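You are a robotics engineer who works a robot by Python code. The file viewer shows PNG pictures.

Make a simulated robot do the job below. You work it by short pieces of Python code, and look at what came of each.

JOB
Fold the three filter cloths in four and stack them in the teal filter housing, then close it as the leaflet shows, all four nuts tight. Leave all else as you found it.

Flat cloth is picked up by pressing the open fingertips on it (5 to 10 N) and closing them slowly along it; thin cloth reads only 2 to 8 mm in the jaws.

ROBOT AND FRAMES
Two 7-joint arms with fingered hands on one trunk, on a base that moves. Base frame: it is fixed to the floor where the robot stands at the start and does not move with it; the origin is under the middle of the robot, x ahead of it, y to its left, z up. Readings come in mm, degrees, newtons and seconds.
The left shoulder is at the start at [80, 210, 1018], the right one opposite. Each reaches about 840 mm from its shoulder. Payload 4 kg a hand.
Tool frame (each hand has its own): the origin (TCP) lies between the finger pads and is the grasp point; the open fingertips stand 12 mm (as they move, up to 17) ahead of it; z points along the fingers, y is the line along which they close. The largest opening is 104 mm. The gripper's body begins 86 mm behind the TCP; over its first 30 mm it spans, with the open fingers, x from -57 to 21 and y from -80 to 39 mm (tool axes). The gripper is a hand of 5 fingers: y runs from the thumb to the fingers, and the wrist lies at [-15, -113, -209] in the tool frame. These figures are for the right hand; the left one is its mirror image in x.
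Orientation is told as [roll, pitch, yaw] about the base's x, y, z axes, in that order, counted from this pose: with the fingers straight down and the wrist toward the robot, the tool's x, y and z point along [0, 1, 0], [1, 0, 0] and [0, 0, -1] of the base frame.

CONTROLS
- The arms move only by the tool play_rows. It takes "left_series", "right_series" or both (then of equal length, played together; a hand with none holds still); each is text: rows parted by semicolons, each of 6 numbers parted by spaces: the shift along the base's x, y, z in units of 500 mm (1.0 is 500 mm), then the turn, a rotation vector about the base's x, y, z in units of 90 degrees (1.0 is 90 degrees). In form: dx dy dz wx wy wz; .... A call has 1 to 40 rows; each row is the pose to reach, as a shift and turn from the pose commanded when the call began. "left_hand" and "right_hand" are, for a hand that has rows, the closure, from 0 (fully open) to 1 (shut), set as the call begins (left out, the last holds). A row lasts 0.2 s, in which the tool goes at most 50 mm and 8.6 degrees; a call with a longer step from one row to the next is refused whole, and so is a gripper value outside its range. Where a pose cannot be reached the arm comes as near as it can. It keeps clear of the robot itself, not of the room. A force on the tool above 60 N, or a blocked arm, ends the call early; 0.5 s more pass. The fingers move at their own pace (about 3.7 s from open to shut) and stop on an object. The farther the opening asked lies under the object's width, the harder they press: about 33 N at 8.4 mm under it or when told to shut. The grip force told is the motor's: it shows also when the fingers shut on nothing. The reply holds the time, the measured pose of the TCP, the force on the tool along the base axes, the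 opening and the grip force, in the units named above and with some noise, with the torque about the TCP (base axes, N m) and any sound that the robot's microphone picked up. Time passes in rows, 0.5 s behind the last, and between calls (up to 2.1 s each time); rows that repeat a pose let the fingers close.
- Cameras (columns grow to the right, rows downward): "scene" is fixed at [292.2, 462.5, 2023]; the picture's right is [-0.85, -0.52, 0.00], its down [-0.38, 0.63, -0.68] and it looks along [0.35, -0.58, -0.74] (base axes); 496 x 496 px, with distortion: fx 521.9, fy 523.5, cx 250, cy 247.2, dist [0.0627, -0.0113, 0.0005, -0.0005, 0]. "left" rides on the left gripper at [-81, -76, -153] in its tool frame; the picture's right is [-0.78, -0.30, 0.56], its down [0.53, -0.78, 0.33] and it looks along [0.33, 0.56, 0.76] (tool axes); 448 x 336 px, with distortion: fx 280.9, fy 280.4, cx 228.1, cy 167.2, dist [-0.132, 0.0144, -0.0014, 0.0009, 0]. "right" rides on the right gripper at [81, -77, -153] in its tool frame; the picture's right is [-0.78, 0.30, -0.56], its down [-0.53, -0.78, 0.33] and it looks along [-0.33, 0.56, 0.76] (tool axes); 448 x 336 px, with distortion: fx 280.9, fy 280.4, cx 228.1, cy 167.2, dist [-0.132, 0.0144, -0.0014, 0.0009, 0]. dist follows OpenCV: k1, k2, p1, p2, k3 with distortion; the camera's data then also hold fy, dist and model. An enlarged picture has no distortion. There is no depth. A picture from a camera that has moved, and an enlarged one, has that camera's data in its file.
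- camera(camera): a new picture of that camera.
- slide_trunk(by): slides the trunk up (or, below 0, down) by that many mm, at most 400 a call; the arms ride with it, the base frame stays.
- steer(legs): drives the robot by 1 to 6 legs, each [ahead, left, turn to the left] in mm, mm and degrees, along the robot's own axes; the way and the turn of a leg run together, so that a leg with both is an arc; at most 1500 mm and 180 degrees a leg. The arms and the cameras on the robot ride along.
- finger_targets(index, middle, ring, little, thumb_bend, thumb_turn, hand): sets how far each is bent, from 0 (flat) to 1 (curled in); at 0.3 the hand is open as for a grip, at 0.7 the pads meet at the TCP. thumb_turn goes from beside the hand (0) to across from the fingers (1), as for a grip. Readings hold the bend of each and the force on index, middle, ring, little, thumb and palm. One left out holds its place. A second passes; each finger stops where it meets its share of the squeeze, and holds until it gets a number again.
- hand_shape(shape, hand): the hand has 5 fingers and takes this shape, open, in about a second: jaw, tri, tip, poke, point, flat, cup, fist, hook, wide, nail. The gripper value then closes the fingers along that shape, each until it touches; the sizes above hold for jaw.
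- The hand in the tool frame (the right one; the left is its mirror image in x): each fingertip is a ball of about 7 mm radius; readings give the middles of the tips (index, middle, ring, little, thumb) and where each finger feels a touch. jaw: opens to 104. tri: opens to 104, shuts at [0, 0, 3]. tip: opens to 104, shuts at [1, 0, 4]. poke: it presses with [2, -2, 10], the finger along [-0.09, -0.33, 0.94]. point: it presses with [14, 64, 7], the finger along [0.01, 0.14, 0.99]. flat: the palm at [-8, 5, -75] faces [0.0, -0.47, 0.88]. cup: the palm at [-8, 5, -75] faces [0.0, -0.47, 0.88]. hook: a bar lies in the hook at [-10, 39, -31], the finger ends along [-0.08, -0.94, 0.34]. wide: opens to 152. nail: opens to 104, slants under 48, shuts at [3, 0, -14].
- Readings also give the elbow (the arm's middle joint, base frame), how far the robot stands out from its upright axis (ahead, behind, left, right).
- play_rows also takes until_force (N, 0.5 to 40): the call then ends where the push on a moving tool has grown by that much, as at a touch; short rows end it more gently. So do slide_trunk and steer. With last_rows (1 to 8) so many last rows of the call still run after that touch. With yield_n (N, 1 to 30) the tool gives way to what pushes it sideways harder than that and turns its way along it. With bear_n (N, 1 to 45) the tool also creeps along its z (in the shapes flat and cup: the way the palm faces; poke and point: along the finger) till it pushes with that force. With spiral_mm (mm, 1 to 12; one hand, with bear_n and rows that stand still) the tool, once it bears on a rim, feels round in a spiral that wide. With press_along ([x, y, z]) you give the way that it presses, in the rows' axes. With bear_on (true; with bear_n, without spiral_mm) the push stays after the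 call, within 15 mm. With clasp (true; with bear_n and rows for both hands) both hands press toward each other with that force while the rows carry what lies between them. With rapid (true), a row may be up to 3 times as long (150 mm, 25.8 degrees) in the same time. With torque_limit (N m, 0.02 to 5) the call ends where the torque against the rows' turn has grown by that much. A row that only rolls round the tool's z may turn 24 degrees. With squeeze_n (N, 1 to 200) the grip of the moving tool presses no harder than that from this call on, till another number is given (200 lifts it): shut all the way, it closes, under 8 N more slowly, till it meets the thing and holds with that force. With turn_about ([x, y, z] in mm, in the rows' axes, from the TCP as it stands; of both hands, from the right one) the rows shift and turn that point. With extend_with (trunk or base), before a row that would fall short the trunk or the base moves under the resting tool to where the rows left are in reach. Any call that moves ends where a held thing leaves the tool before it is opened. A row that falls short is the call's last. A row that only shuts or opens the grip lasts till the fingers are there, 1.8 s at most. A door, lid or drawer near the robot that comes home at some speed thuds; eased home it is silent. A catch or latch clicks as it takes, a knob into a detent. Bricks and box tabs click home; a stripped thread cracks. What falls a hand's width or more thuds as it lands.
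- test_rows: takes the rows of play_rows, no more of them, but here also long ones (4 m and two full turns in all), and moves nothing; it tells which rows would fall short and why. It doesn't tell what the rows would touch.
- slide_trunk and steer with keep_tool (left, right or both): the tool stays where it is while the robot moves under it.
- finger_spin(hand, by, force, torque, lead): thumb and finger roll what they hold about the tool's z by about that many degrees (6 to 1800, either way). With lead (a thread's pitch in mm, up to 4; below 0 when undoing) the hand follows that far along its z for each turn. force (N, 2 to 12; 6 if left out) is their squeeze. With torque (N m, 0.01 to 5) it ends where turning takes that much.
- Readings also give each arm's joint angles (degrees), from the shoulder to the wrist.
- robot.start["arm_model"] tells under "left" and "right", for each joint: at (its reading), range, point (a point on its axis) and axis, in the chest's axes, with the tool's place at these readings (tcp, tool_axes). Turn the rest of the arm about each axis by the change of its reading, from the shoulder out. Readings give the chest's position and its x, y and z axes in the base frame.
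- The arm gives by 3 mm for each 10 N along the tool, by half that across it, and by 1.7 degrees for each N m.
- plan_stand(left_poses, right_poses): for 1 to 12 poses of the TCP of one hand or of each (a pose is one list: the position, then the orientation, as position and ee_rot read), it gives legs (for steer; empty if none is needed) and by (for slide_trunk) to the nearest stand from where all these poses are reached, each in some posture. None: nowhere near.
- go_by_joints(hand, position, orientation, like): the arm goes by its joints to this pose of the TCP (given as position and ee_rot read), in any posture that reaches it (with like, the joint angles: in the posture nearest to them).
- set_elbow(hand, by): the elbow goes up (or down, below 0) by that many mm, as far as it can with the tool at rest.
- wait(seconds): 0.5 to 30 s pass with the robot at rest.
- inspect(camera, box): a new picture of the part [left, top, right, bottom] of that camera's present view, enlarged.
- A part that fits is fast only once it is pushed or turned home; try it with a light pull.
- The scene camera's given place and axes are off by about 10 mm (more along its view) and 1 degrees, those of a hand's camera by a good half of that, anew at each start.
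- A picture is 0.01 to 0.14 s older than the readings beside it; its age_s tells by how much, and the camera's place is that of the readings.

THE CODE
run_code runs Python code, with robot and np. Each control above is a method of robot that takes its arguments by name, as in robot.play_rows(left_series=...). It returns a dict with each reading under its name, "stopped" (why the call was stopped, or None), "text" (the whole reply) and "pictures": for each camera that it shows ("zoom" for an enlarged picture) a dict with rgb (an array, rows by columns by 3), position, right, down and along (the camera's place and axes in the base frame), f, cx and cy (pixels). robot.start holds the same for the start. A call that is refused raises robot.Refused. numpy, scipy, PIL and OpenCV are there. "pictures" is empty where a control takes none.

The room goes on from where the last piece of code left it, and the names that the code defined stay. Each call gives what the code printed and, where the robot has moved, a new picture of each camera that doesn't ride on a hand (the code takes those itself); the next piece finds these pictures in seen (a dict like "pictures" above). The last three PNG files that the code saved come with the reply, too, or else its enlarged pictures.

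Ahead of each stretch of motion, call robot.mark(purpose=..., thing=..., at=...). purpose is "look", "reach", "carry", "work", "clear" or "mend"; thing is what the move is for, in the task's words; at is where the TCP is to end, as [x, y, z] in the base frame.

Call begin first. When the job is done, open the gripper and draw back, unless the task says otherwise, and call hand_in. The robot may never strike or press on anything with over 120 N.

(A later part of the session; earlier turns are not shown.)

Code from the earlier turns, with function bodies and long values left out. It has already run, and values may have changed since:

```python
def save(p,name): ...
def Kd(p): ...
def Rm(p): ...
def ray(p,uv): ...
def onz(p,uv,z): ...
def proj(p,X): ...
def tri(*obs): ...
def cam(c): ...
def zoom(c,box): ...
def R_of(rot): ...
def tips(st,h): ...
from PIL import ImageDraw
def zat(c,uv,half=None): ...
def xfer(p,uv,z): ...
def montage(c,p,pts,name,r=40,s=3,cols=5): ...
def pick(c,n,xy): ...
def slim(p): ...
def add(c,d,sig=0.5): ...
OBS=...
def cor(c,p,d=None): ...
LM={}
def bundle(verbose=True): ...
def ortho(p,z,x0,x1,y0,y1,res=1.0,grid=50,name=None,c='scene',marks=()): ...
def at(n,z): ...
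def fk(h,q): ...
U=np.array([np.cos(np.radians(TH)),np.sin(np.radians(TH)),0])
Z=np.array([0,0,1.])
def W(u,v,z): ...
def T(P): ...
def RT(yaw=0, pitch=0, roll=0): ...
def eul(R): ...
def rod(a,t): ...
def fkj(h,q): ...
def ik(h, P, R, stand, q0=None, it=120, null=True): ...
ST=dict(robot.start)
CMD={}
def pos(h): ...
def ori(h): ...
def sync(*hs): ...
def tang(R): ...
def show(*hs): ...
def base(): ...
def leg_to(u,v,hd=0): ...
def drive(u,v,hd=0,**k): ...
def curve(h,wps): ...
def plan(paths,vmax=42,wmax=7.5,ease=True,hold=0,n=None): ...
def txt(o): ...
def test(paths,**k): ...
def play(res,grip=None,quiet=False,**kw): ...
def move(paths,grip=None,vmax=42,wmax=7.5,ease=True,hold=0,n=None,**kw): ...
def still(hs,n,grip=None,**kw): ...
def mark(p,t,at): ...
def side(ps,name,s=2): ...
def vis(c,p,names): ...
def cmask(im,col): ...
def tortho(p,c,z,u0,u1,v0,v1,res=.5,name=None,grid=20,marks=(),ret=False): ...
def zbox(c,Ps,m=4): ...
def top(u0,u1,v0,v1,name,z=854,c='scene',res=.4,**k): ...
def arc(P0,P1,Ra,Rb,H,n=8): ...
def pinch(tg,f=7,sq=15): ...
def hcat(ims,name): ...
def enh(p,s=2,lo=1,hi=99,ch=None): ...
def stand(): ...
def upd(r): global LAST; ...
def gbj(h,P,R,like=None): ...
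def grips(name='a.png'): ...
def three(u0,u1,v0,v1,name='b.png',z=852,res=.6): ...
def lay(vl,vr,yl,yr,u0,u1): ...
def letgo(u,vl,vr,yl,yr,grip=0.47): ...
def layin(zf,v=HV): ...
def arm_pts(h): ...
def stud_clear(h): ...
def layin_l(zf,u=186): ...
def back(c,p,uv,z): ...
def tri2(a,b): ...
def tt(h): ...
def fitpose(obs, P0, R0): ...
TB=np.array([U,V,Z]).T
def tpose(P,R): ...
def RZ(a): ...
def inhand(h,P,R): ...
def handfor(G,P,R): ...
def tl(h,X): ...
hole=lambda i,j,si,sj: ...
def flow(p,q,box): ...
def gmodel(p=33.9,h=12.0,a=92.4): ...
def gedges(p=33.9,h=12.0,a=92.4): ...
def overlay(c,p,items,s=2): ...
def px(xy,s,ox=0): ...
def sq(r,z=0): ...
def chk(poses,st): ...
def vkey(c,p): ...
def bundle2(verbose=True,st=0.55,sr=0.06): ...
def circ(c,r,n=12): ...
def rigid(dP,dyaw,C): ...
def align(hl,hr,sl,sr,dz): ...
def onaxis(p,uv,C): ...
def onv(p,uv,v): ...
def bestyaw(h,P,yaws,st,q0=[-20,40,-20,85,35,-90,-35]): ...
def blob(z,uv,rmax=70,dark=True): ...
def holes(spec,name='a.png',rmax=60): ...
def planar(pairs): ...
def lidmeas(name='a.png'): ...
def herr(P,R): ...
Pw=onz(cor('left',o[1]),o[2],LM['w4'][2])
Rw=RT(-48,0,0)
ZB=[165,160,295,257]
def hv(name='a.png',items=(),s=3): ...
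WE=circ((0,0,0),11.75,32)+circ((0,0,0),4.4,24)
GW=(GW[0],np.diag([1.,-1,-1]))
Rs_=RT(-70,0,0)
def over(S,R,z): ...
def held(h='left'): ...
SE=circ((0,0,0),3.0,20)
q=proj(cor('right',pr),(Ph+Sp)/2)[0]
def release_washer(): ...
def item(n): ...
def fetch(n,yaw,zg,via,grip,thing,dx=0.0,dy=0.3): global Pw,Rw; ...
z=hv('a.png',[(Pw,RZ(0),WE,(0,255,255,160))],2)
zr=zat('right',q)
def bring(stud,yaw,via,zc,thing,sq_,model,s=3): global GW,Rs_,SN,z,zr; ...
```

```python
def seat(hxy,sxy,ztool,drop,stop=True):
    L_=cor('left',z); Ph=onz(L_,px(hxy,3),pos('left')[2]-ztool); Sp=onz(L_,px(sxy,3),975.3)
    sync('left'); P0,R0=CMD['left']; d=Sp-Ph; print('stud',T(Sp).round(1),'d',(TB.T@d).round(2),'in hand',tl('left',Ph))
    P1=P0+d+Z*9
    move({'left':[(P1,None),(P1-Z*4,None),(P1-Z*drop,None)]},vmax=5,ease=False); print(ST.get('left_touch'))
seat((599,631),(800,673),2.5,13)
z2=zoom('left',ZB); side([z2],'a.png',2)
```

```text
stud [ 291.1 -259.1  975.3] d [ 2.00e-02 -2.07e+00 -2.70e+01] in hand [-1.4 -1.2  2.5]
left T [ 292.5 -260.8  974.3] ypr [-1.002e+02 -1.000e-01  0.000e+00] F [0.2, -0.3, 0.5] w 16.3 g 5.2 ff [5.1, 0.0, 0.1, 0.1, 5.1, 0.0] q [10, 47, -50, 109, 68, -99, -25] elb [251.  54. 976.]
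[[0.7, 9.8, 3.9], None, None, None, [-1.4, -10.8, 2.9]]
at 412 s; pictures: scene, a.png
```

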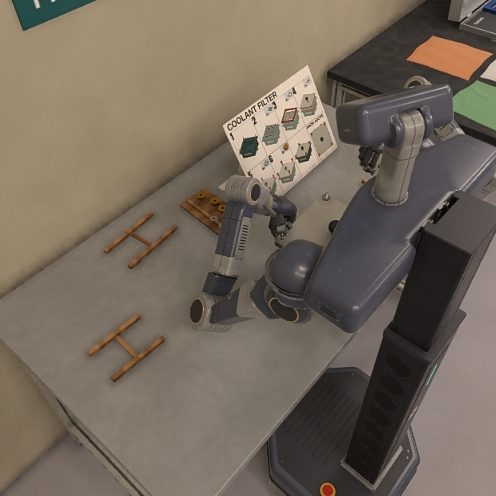

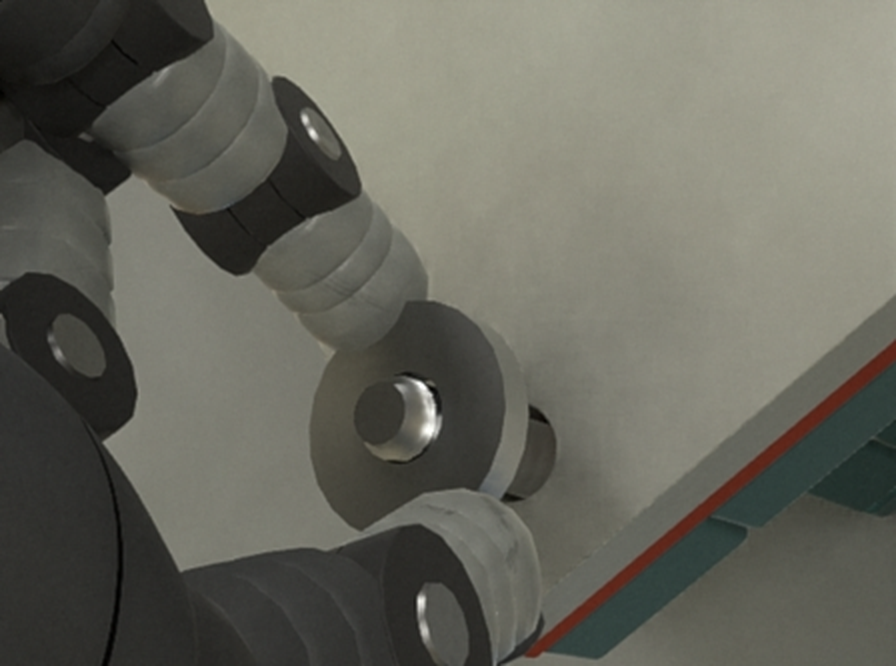

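```python
release_washer()
s=stand()
for cz in (1330,1370,1410):
    st=s[:3]+(cz,); q0=ST['left_joint angles']
    print(cz,'nl',bestyaw('left',W(84,-260,985),[-90,-110,-130],st,q0),'nr',bestyaw('left',W(85,-469,985),[-70,-90,-110],st,q0))
    print('   w1',bestyaw('left',W(508,-242,872),[-50,-60],st),'n1',bestyaw('left',W(499,-279,873),[-50,-70],st),'n2',bestyaw('left',W(557,-294,873),[-45,-60],st))
fetch('w2',-75,872.4,[(W(340,-255,1010),RT(-94,0,0)),(W(450,-250,995),RT(-82,0,0))],0.68,'washer',dx=-0.5)
z=hv('a.png',[(Pw,RZ(0),WE,(0,255,255,160))],2)
pl=cam('left'); a1=vis('left',pl,['w1','n1','n2']); print(a1); montage('left',pl,a1,'b.png',r=70,s=2,cols=6)
```

```text
left T [ 292.5 -260.7  967.1] ypr [-1.002e+02 -1.000e-01  0.000e+00] F [0.1, -2.4, -0.2] w 33.4 g 0.1 ff [0.0, 0.0, 0.1, 0.1, 0.0, 0.0] q [10, 46, -51, 108, 67, -98, -26] elb [247.  55. 972.]
1330 nl [(-90, 0.0, 15, 132), (-110, 0.0, 19, 128), (-130, 0.0, 26, 121)] nr [(-70, 0.0, 34, 93), (-90, 0.0, 42, 92), (-110, 0.0, 46, 88)]
   w1 [(-50, 0.0, 58, 62), (-60, 0.0, 55, 58)] n1 [(-50, 0.0, 59, 61), (-70, 0.0, 50, 52)] n2 [(-45, 0.0, 40, 42), (-60, 0.0, 33, 35)]
1370 nl [(-90, 0.0, 21, 126), (-110, 0.0, 25, 122), (-130, 0.0, 31, 116)] nr [(-70, 0.0, 40, 89), (-90, 0.0, 47, 88), (-110, 0.0, 50, 84)]
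   w1 [(-50, 0.0, 53, 55), (-60, 0.0, 49, 51)] n1 [(-50, 0.0, 51, 53), (-70, 0.0, 42, 44)] n2 [(-45, 0.0, 31, 33), (-60, 0.0, 21, 23)]
1410 nl [(-90, 0.0, 27, 120), (-110, 0.0, 31, 116), (-130, 0.0, 27, 111)] nr [(-70, 0.0, 47, 84), (-90, 0.0, 54, 83), (-110, 0.0, 55, 79)]
   w1 [(-50, 0.0, 44, 46), (-60, 0.0, 39, 41)] n1 [(-50, 0.0, 42, 44), (-70, 0.0, 31, 33)] n2 [(-45, 0.0, 17, 19), (-60, 18.9, 0, 2)]
lag [ 0.1 -0.4  0. ]
left T [ 549.2 -246.7  872.4] ypr [-74.9   0.1   0.1] F [-0.2, -1.0, 0.9] w 35.1 g 0.1 ff [0.0, 0.0, 0.1, 0.0, 0.0, 0.0] q [4, 57, -44, 55, 61, -73, -45] elb [ 287.   31. 1014.]
{'w1': array([279.99191176, 213.40802949]), 'n1': array([279.70691402, 149.28398729]), 'n2': array([203.5665262 , 158.32475721])}
at 419 s; pictures: scene, a.png, b.png
```

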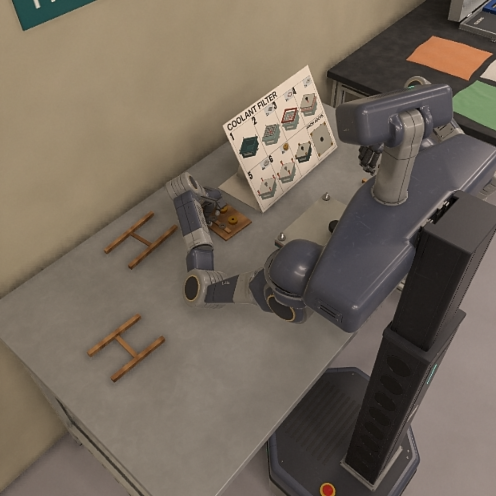

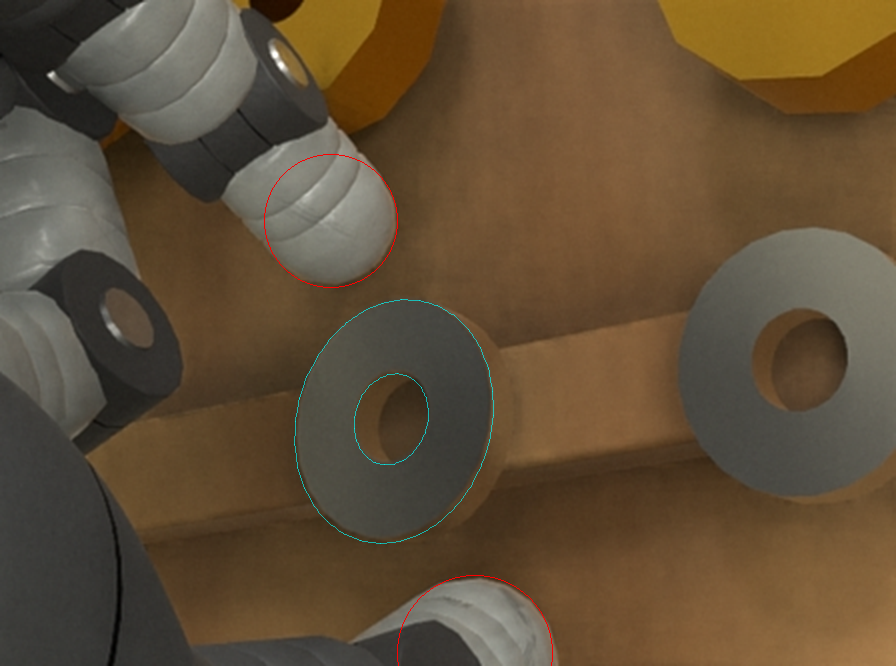

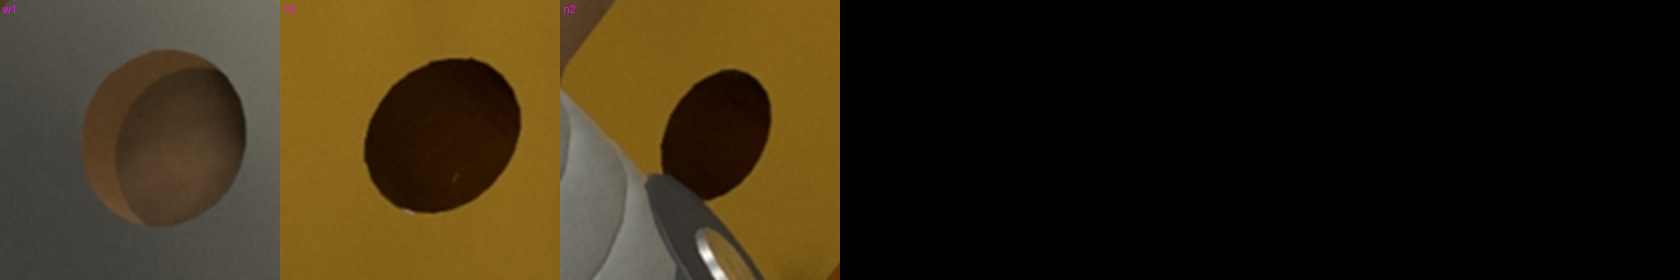

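```python
add('left',{'w1':(164,138),'n1':(443,136),'n2':(716,136)},0.35)
mark('carry','washer',LM['s_nr']-Z*9)
still(['left'],4,grip=1.0,squeeze_n=5); print(tt('left')[[0,4]].tolist(),ST.get('left_touch'))
GW=(np.array([-1.0,-1.2,2.5]),np.diag([1.,-1,-1]))
upd(robot.slide_trunk(by=180)); sync(); show(); print(base())
Rs_=RT(-95,0,0)
pp={'left':[(W(300,-360,1045),RT(-85,0,0)),(over(LM['s_nr'],Rs_,1025)+U*12,Rs_),(over(LM['s_nr'],Rs_,1005),Rs_)]}
test(pp)
test({'left':[(W(300,-260,1045),RT(-100,0,0)),(W(84,-260,1005),RT(-120,0,0)),(W(84,-260,966),RT(-120,0,0))]})
test({'left':[(W(300,-360,1045),RT(-85,0,0)),(W(85,-469,1005),Rs_),(W(85,-469,966),Rs_)]})
```

```text
left T [ 549.2 -246.6  872.7] ypr [-74.9   0.1   0.1] F [-0.2, -1.1, 1.1] w 18.1 g 5.0 ff [4.8, 0.0, 0.0, 0.0, 4.8, 0.1] q [4, 57, -44, 55, 61, -73, -45] elb [ 287.   31. 1014.]
[[-0.1, 17.9, 4.1], [-0.0, -15.1, 3.5]] [[-0.3, 12.3, 4.8], None, None, None, [-0.3, -10.7, 3.7]]
left T [ 549.1 -246.8 1051.9] ypr [-74.9   0.1   0.1] F [-0.4, -0.9, -2.1] w 18.0 g 5.0 ff [4.5, 0.0, 0.0, 0.0, 4.5, 0.1] q [4, 57, -44, 55, 62, -73, -45] elb [ 288.   32. 1194.]
right T [ 233.  -644.  1168.5] ypr [74.7 -0.3  0. ] F [-0.1, -2.9, 1.5] w 38.2 g 0.1 ff [0.0, 0.0, 0.0, 0.0, 0.0, 0.1] q [107, 70, -69, 95, 110, -109, -80] elb [ -52. -681. 1264.]
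(array([ -30.7, -207.5]), -0.3, 1370.8)
15 rows: every row is in reach
left fingertips at the last pose, as now bent (base frame): [[505.0, -582.0, 1002.0], [518.0, -565.0, 1063.0], [535.0, -567.0, 1070.0], [547.0, -569.0, 1075.0], [513.0, -551.0, 1003.0]]
16 rows: every row is in reach
left fingertips at the last pose, as now bent (base frame): [[532.0, -371.0, 963.0], [551.0, -362.0, 1024.0], [566.0, -370.0, 1031.0], [576.0, -377.0, 1036.0], [553.0, -347.0, 964.0]]
17 rows: every row is in reach
left fingertips at the last pose, as now bent (base frame): [[504.0, -581.0, 963.0], [517.0, -564.0, 1024.0], [534.0, -566.0, 1031.0], [546.0, -568.0, 1036.0], [513.0, -550.0, 964.0]]
at 423 s; pictures: scene
```

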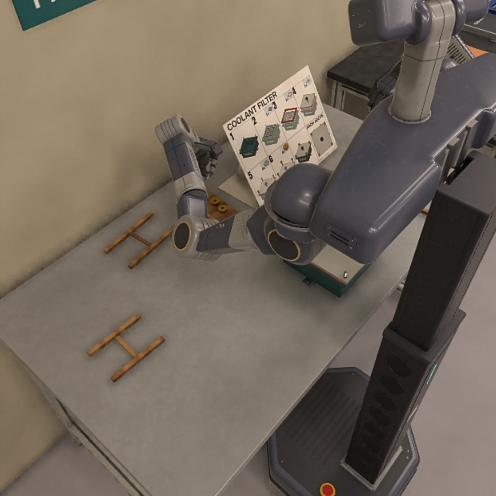

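```python
def look_over(stud,model):
    global z,zr
    print(tt('left')[[0,4]].tolist(),ST.get('left_touch'))
    z=hv('a.png',[held()+(model,(0,255,255,110)),(LM[stud],RZ(0),SE,(255,0,255,140))],3)
    pr=cam('right'); q=proj(cor('right',pr),(held()[0]+LM[stud])/2)[0]; print('right px',q.round())
    if 0<q[0]<448 and 0<q[1]<336:
        zr=zat('right',q); overlay('right',zr,[held()+(model,(0,255,255,110)),(LM[stud],RZ(0),SE,(255,0,255,140))],3).save('b.png')
move(pp,vmax=38,hold=1)
look_over('s_nr',WE)
```

```text
left T [  85.4 -470.2 1006. ] ypr [-95.   -0.   -0.3] F [0.0, -1.3, 0.3] w 18.0 g 5.3 ff [4.6, 0.0, 0.0, 0.0, 4.6, 0.1] q [-36, 36, -64, 90, 27, -68, 10] elb [ 194.  -83. 1123.]
[[-0.1, 17.9, 4.1], [0.0, -15.1, 3.5]] [[-0.4, 12.3, 3.8], None, None, None, [-0.2, -10.5, 3.6]]
right px [62. 84.]
at 427 s; pictures: scene, a.png, b.png
```

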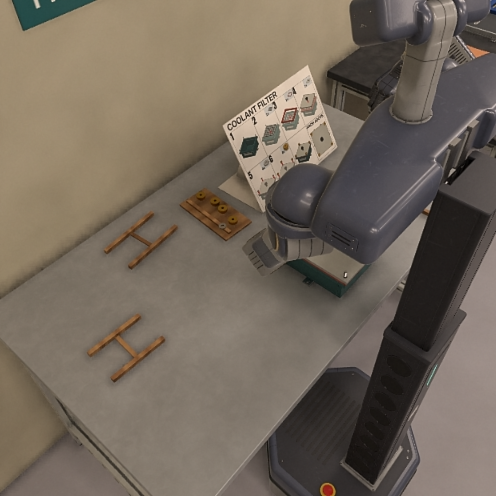

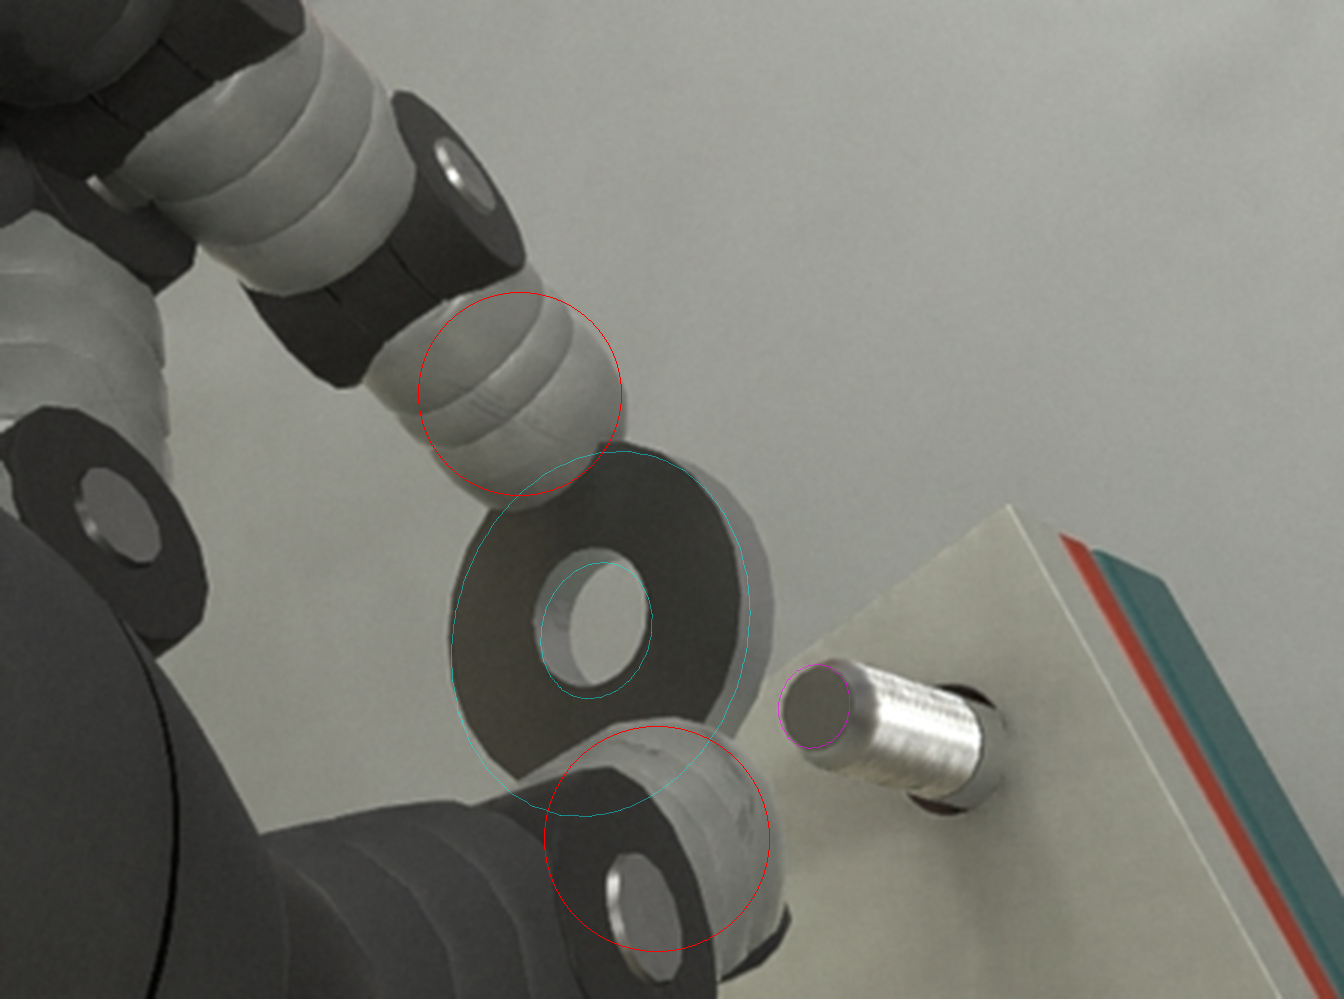

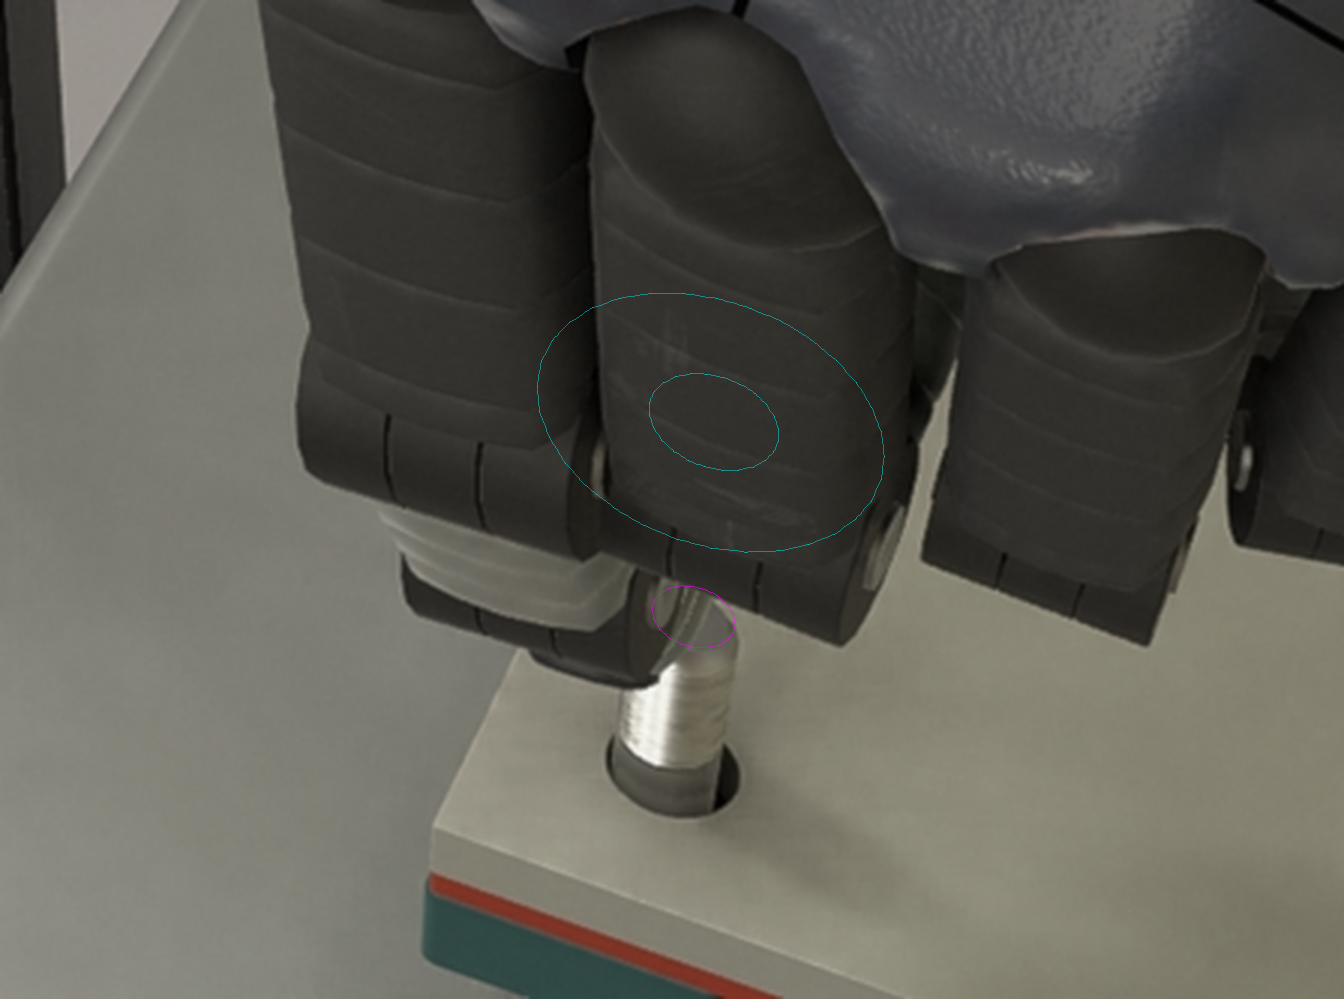

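```python
seat((591,617),(817,706),2.4,13)
z2=zoom('left',ZB); side([z2],'a.png',2)
```

```text
stud [  84.7 -468.5  975.3] d [  0.35   1.34 -28.3 ] in hand [-1.  -0.3  2.4]
left T [  85.6 -468.7  973.6] ypr [-95.   -0.1  -0.4] F [0.0, -0.3, -0.1] w 18.3 g 5.0 ff [4.6, 0.1, 0.1, 0.0, 4.5, 0.0] q [-35, 33, -66, 87, 25, -63, 8] elb [ 184.  -72. 1114.]
[[-0.6, 12.0, 3.7], None, None, None, [-1.1, -10.5, 3.9]]
at 429 s; pictures: scene, a.png
```

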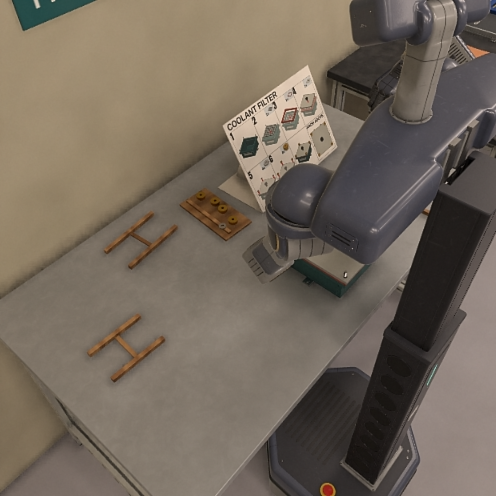

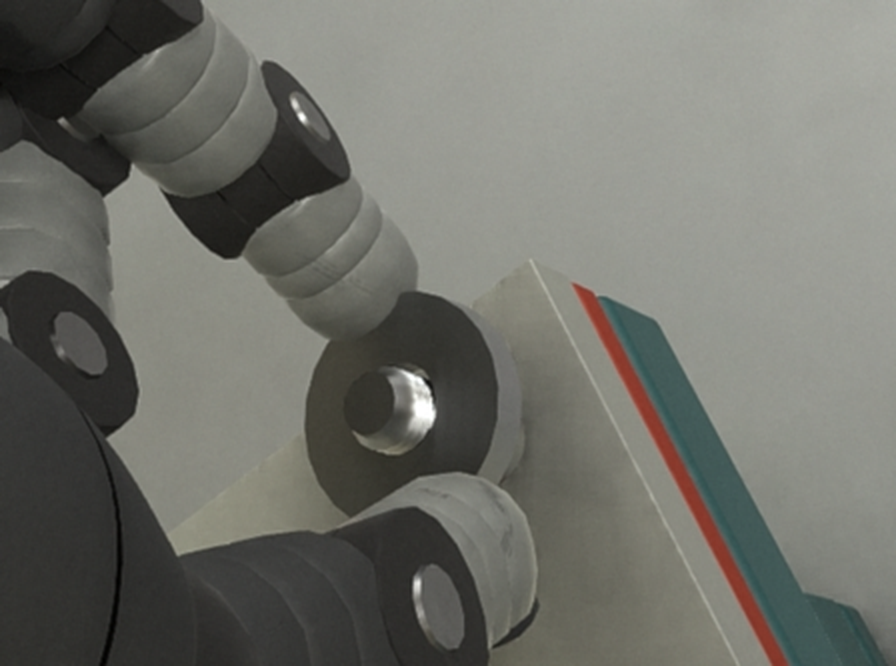

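```python
release_washer()
fetch('w1',-55,872.4,[(W(115,-440,1028),RT(-92,0,0)),(W(340,-300,1020),RT(-70,0,0))],0.68,'washer',dx=-0.5,dy=0.6)
z=hv('a.png',[(Pw,RZ(0),WE,(0,255,255,160))],2)
zr=zoom('right',[20,30,300,240]); side([zr],'b.png',3)
```

```text
left T [  85.6 -468.7  966.2] ypr [-95.   -0.   -0.4] F [1.2, -1.3, 0.3] w 34.2 g 0.1 ff [0.0, 0.0, 0.0, 0.0, 0.0, 0.1] q [-35, 32, -66, 86, 25, -62, 8] elb [ 182.  -70. 1112.]
lag [-0.1 -0.6  0.5]
left T [ 506.8 -242.4  873. ] ypr [-55.1  -0.1   0.3] F [-0.8, -0.8, 1.5] w 34.4 g 0.0 ff [0.1, 0.0, 0.1, 0.0, 0.1, 0.0] q [6, 36, -50, 54, 44, -46, -30] elb [ 209.   33. 1119.]
at 436 s; pictures: scene, a.png, b.png
```

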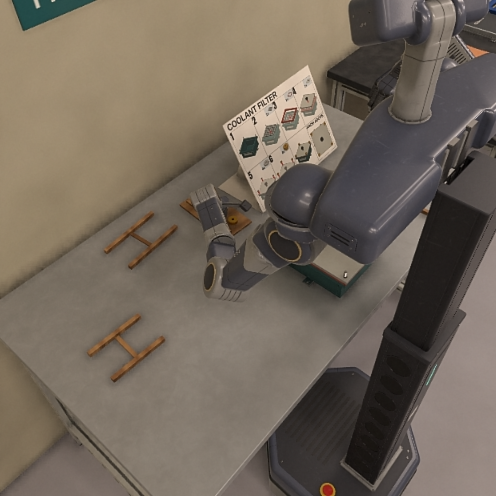

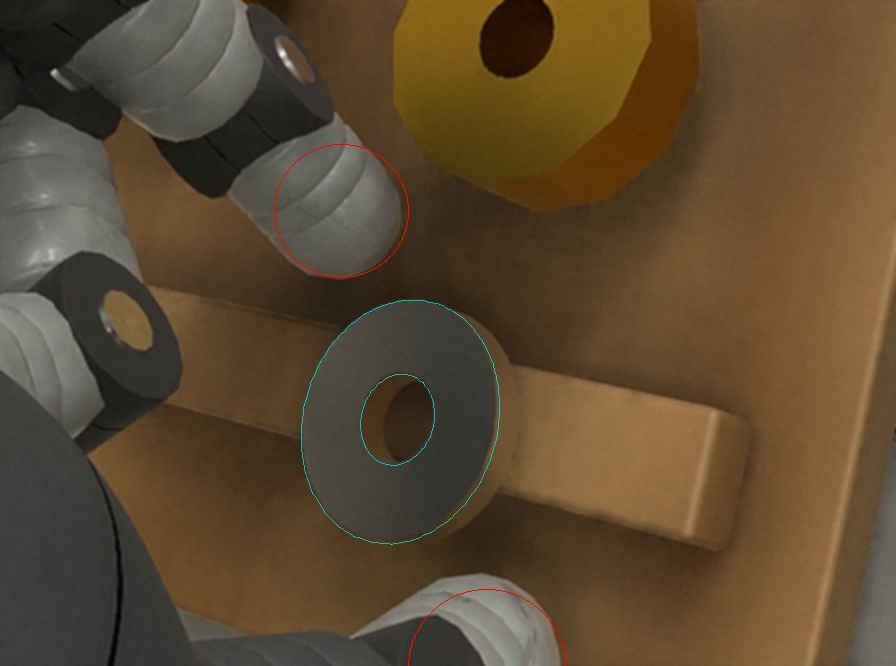

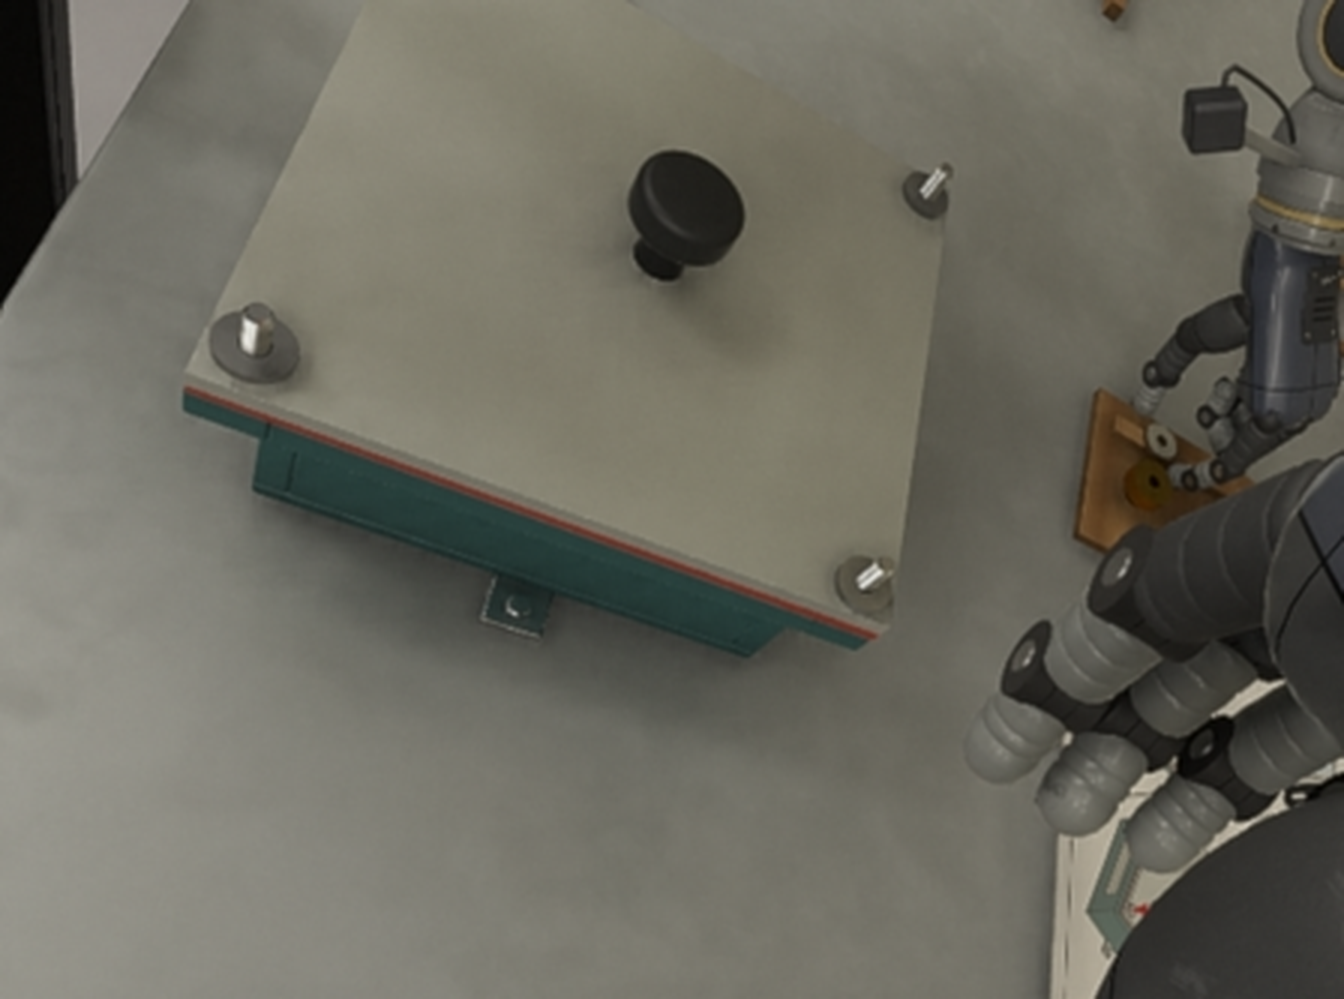

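```python
bring('s_nl',-120,[(W(470,-243,960),RT(-62,0,0)),(W(340,-248,1022),RT(-82,0,0)),(W(180,-256,1030),RT(-108,0,0))],1005,'washer',5,WE)
```

```text
left T [ 506.7 -242.3  872.9] ypr [-55.1  -0.1   0.3] F [-0.6, -1.0, 1.5] w 19.3 g 4.9 ff [4.5, 0.0, 0.0, 0.0, 4.3, 0.0] q [6, 36, -50, 54, 44, -46, -30] elb [ 209.   33. 1119.]
[[0.6, 16.0, 3.9], [-0.1, -16.1, 2.8]] [[-0.2, 11.3, 3.9], None, None, None, [-0.8, -9.9, 2.9]]
>> stopped in row 17 (left hand): the held thing left the tool; the commanded pose is now the measured one ['heard: thud', 'stopped in row 17 (left hand): the held thing left the tool; the commanded pose is now the measured one']
left T [  83.5 -261.5 1005.6] ypr [-119.8   -0.    -0.2] F [1.7, 0.1, 0.7] w 10.8 g 0.0 ff [0.1, 0.0, 0.0, 0.1, 0.1, 0.0] q [15, -22, -60, 122, 18, -102, -73] elb [ -74.  -13. 1096.]
[[-1.2, 13.3, 3.9], [0.1, -12.3, 1.6]] [[-0.2, 11.3, 3.9], None, None, None, [-0.8, -9.9, 2.9]]
right px [112.  -9.]
at 443 s; pictures: scene, a.png, b.png
```

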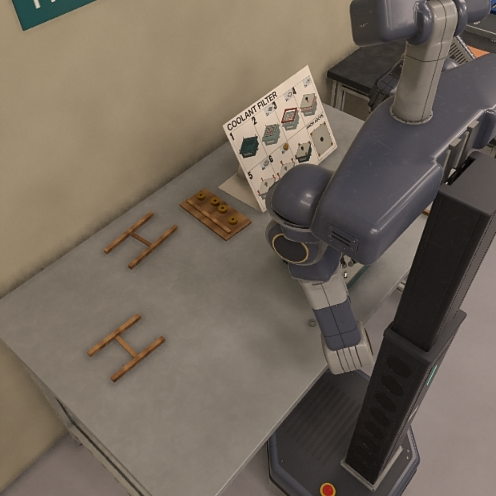

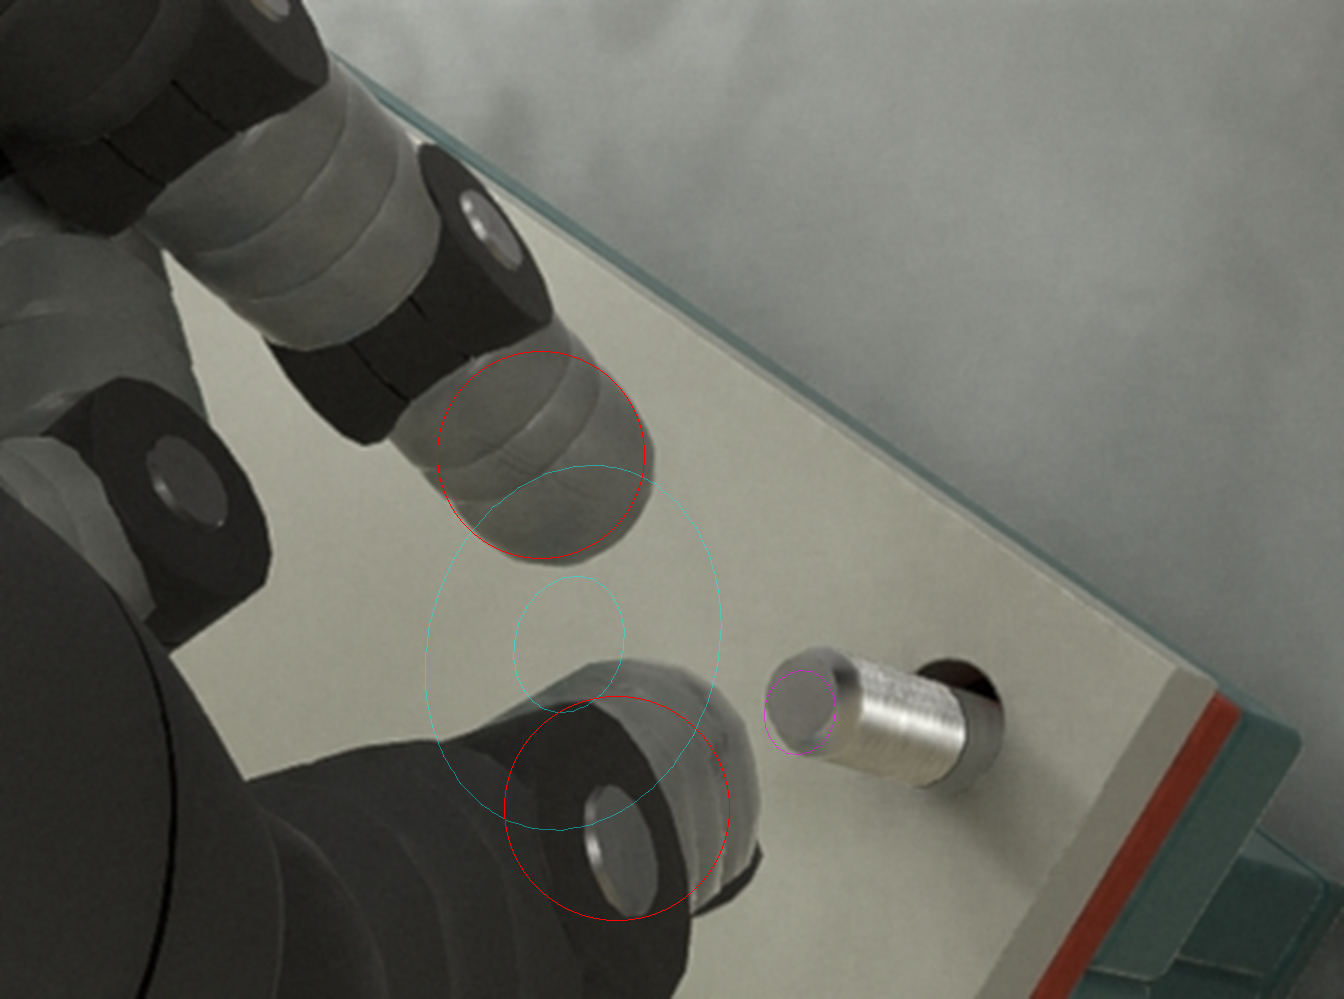

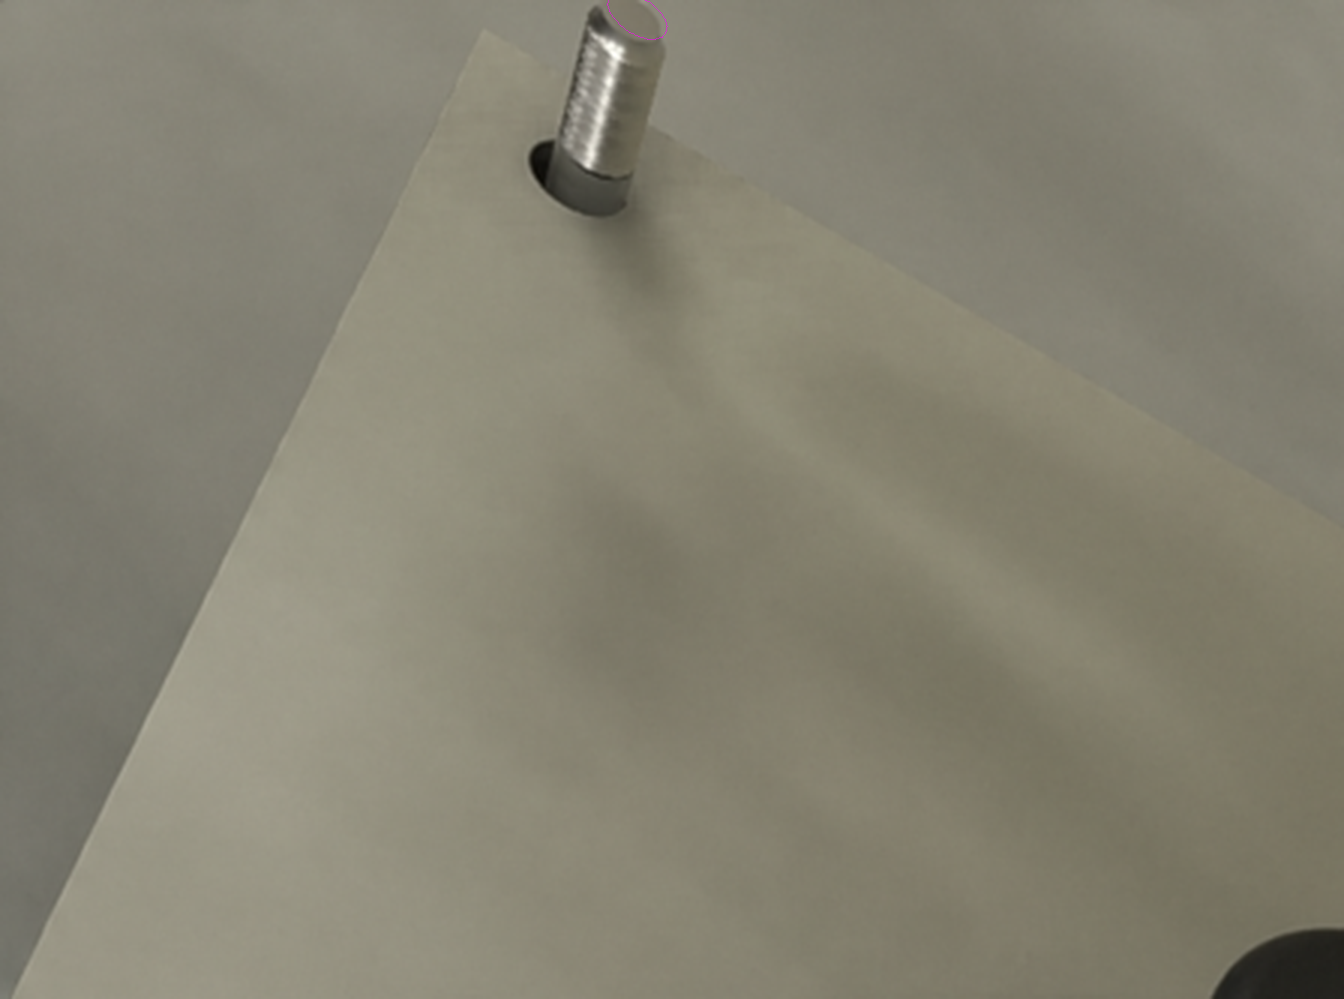

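```python
zs=zat('scene',(312,323)); zs2=zoom('scene',[230,230,400,400]); pl=cam('left'); side([zs,zs2,pl],'a.png',1.5)
print(T(onz(cor('scene',zs),xfer(cam('scene'),(312,323),zs),855)))
```

```text
[  96.09373002 -148.90661996  855.        ]
at 443 s; pictures: none, as the robot has not moved
```

View /workdir/runs/start0/a.png

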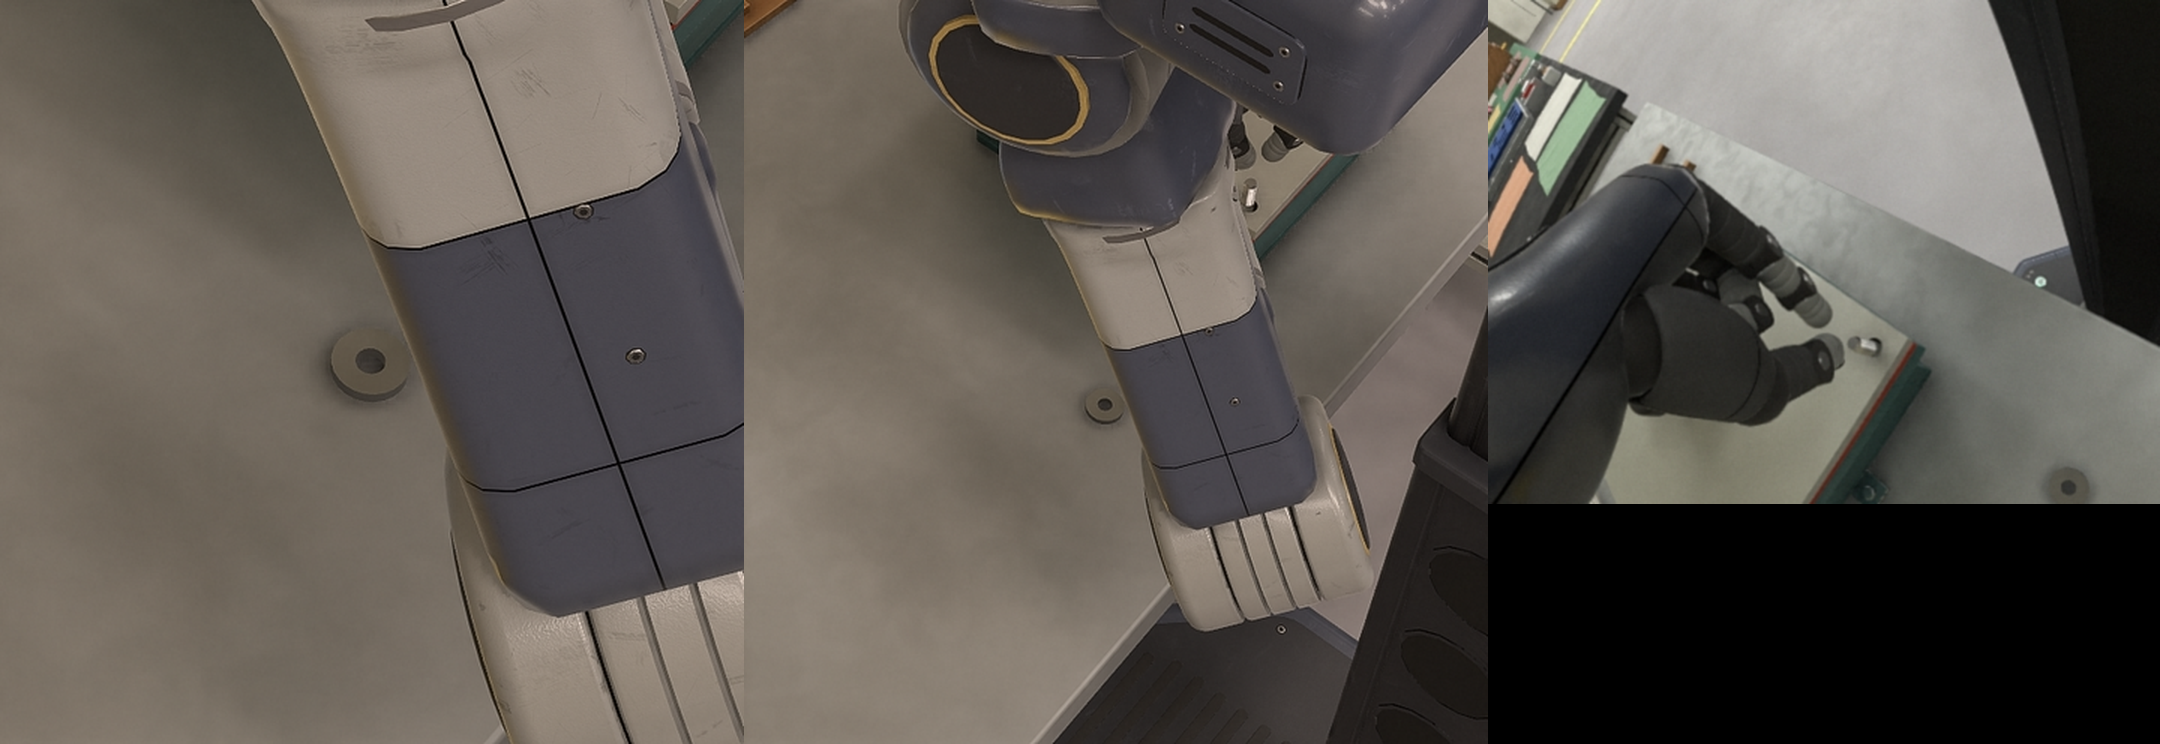

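```python
pl=cam('left'); zl=zat('left',((2068-1488)/1.5,487/1.5))
e1=blob(zl,xfer(pl,((2068-1488)/1.5,487/1.5),zl),60); print(e1)
Pw=onz(cor('scene',zs),px((370,361),1.5),855.3); print(T(Pw), T(onz(cor('left',zl),e1[0],855.3)), T(tri((cor('scene',zs),px((370,361),1.5)),(cor('left',zl),e1[0]))[0]))
sync('left'); P0,R0=CMD['left']; Rw=RT(-115,0,0); Pg=Pw.copy(); Pg[2]=885
pp={'left':[(W(90,-205,1008),Rw),(Pg+Z*85,Rw),(Pg,Rw)]}
test({'left':pp['left']+[(Pg-Z*40,Rw)]})
```

```text
((221.9663543701172, 243.394287109375), (43.21125030517578, 62.75977325439453), 132.78306579589844)
[  97.05180544 -151.10223619  855.3       ] [  95.41291107 -151.47475267  855.3       ] [  96.22731891 -151.21019773  855.3       ]
8 rows: every row is in reach
left fingertips at the last pose, as now bent (base frame): [[569.0, -259.0, 841.0], [584.0, -255.0, 892.0], [600.0, -261.0, 900.0], [609.0, -266.0, 907.0], [580.0, -245.0, 843.0]]
at 443 s; pictures: scene, 1018_zoom.png
```

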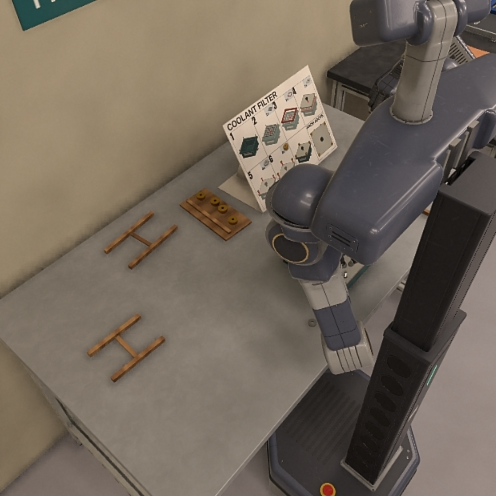

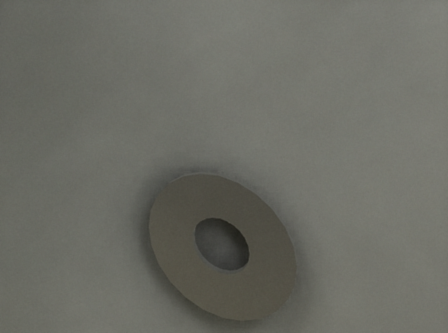

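```python
Pw=W(95.9,-151.3,855.3); Pg=Pw.copy(); Pg[2]=875
mark('mend','washer',W(96,-151,850))
upd(robot.hand_shape(shape='nail',hand='left'))
move({'left':[(W(90,-205,1008),Rw),(Pg+Z*95,Rw),(Pg,Rw)]},grip=0.68,vmax=22,hold=3)
print(tt('left').tolist())
ZN=[150,140,300,252]
def hv(name='a.png',items=(),s=3,box=None):
    z=zoom('left',box or ZB); im=overlay('left',z,list(items),s); d=ImageDraw.Draw(im); L_=cor('left',z)
    for t in tips(ST,'left')[[0,4]]:
        c=(proj(L_,t)[0]+.5)*s; r=7*z['f']*s/((t-L_['position'])@L_['along']); d.ellipse([c[0]-r,c[1]-r,c[0]+r,c[1]+r],outline=(255,0,0))
    im.save(name); return z
z=hv('a.png',[(Pw,RZ(0),WE,(0,255,255,160))],3,[150,140,310,260])
```

```text
left T [  95.2 -151.1  875. ] ypr [-1.15e+02 -1.00e-01  0.00e+00] F [0.6, -0.6, 1.9] w 33.6 g 0.0 ff [0.1, 0.1, 0.1, 0.0, 0.0, 0.1] q [11, -35, -17, 110, 25, -90, -114] elb [-139.  -27. 1136.]
[[-1.8, 23.2, -13.7], [8.4, -4.3, -46.0], [26.2, -7.4, -54.9], [36.2, -7.3, -60.4], [-1.1, -24.9, -15.3]]
at 447 s; pictures: scene, a.png
```

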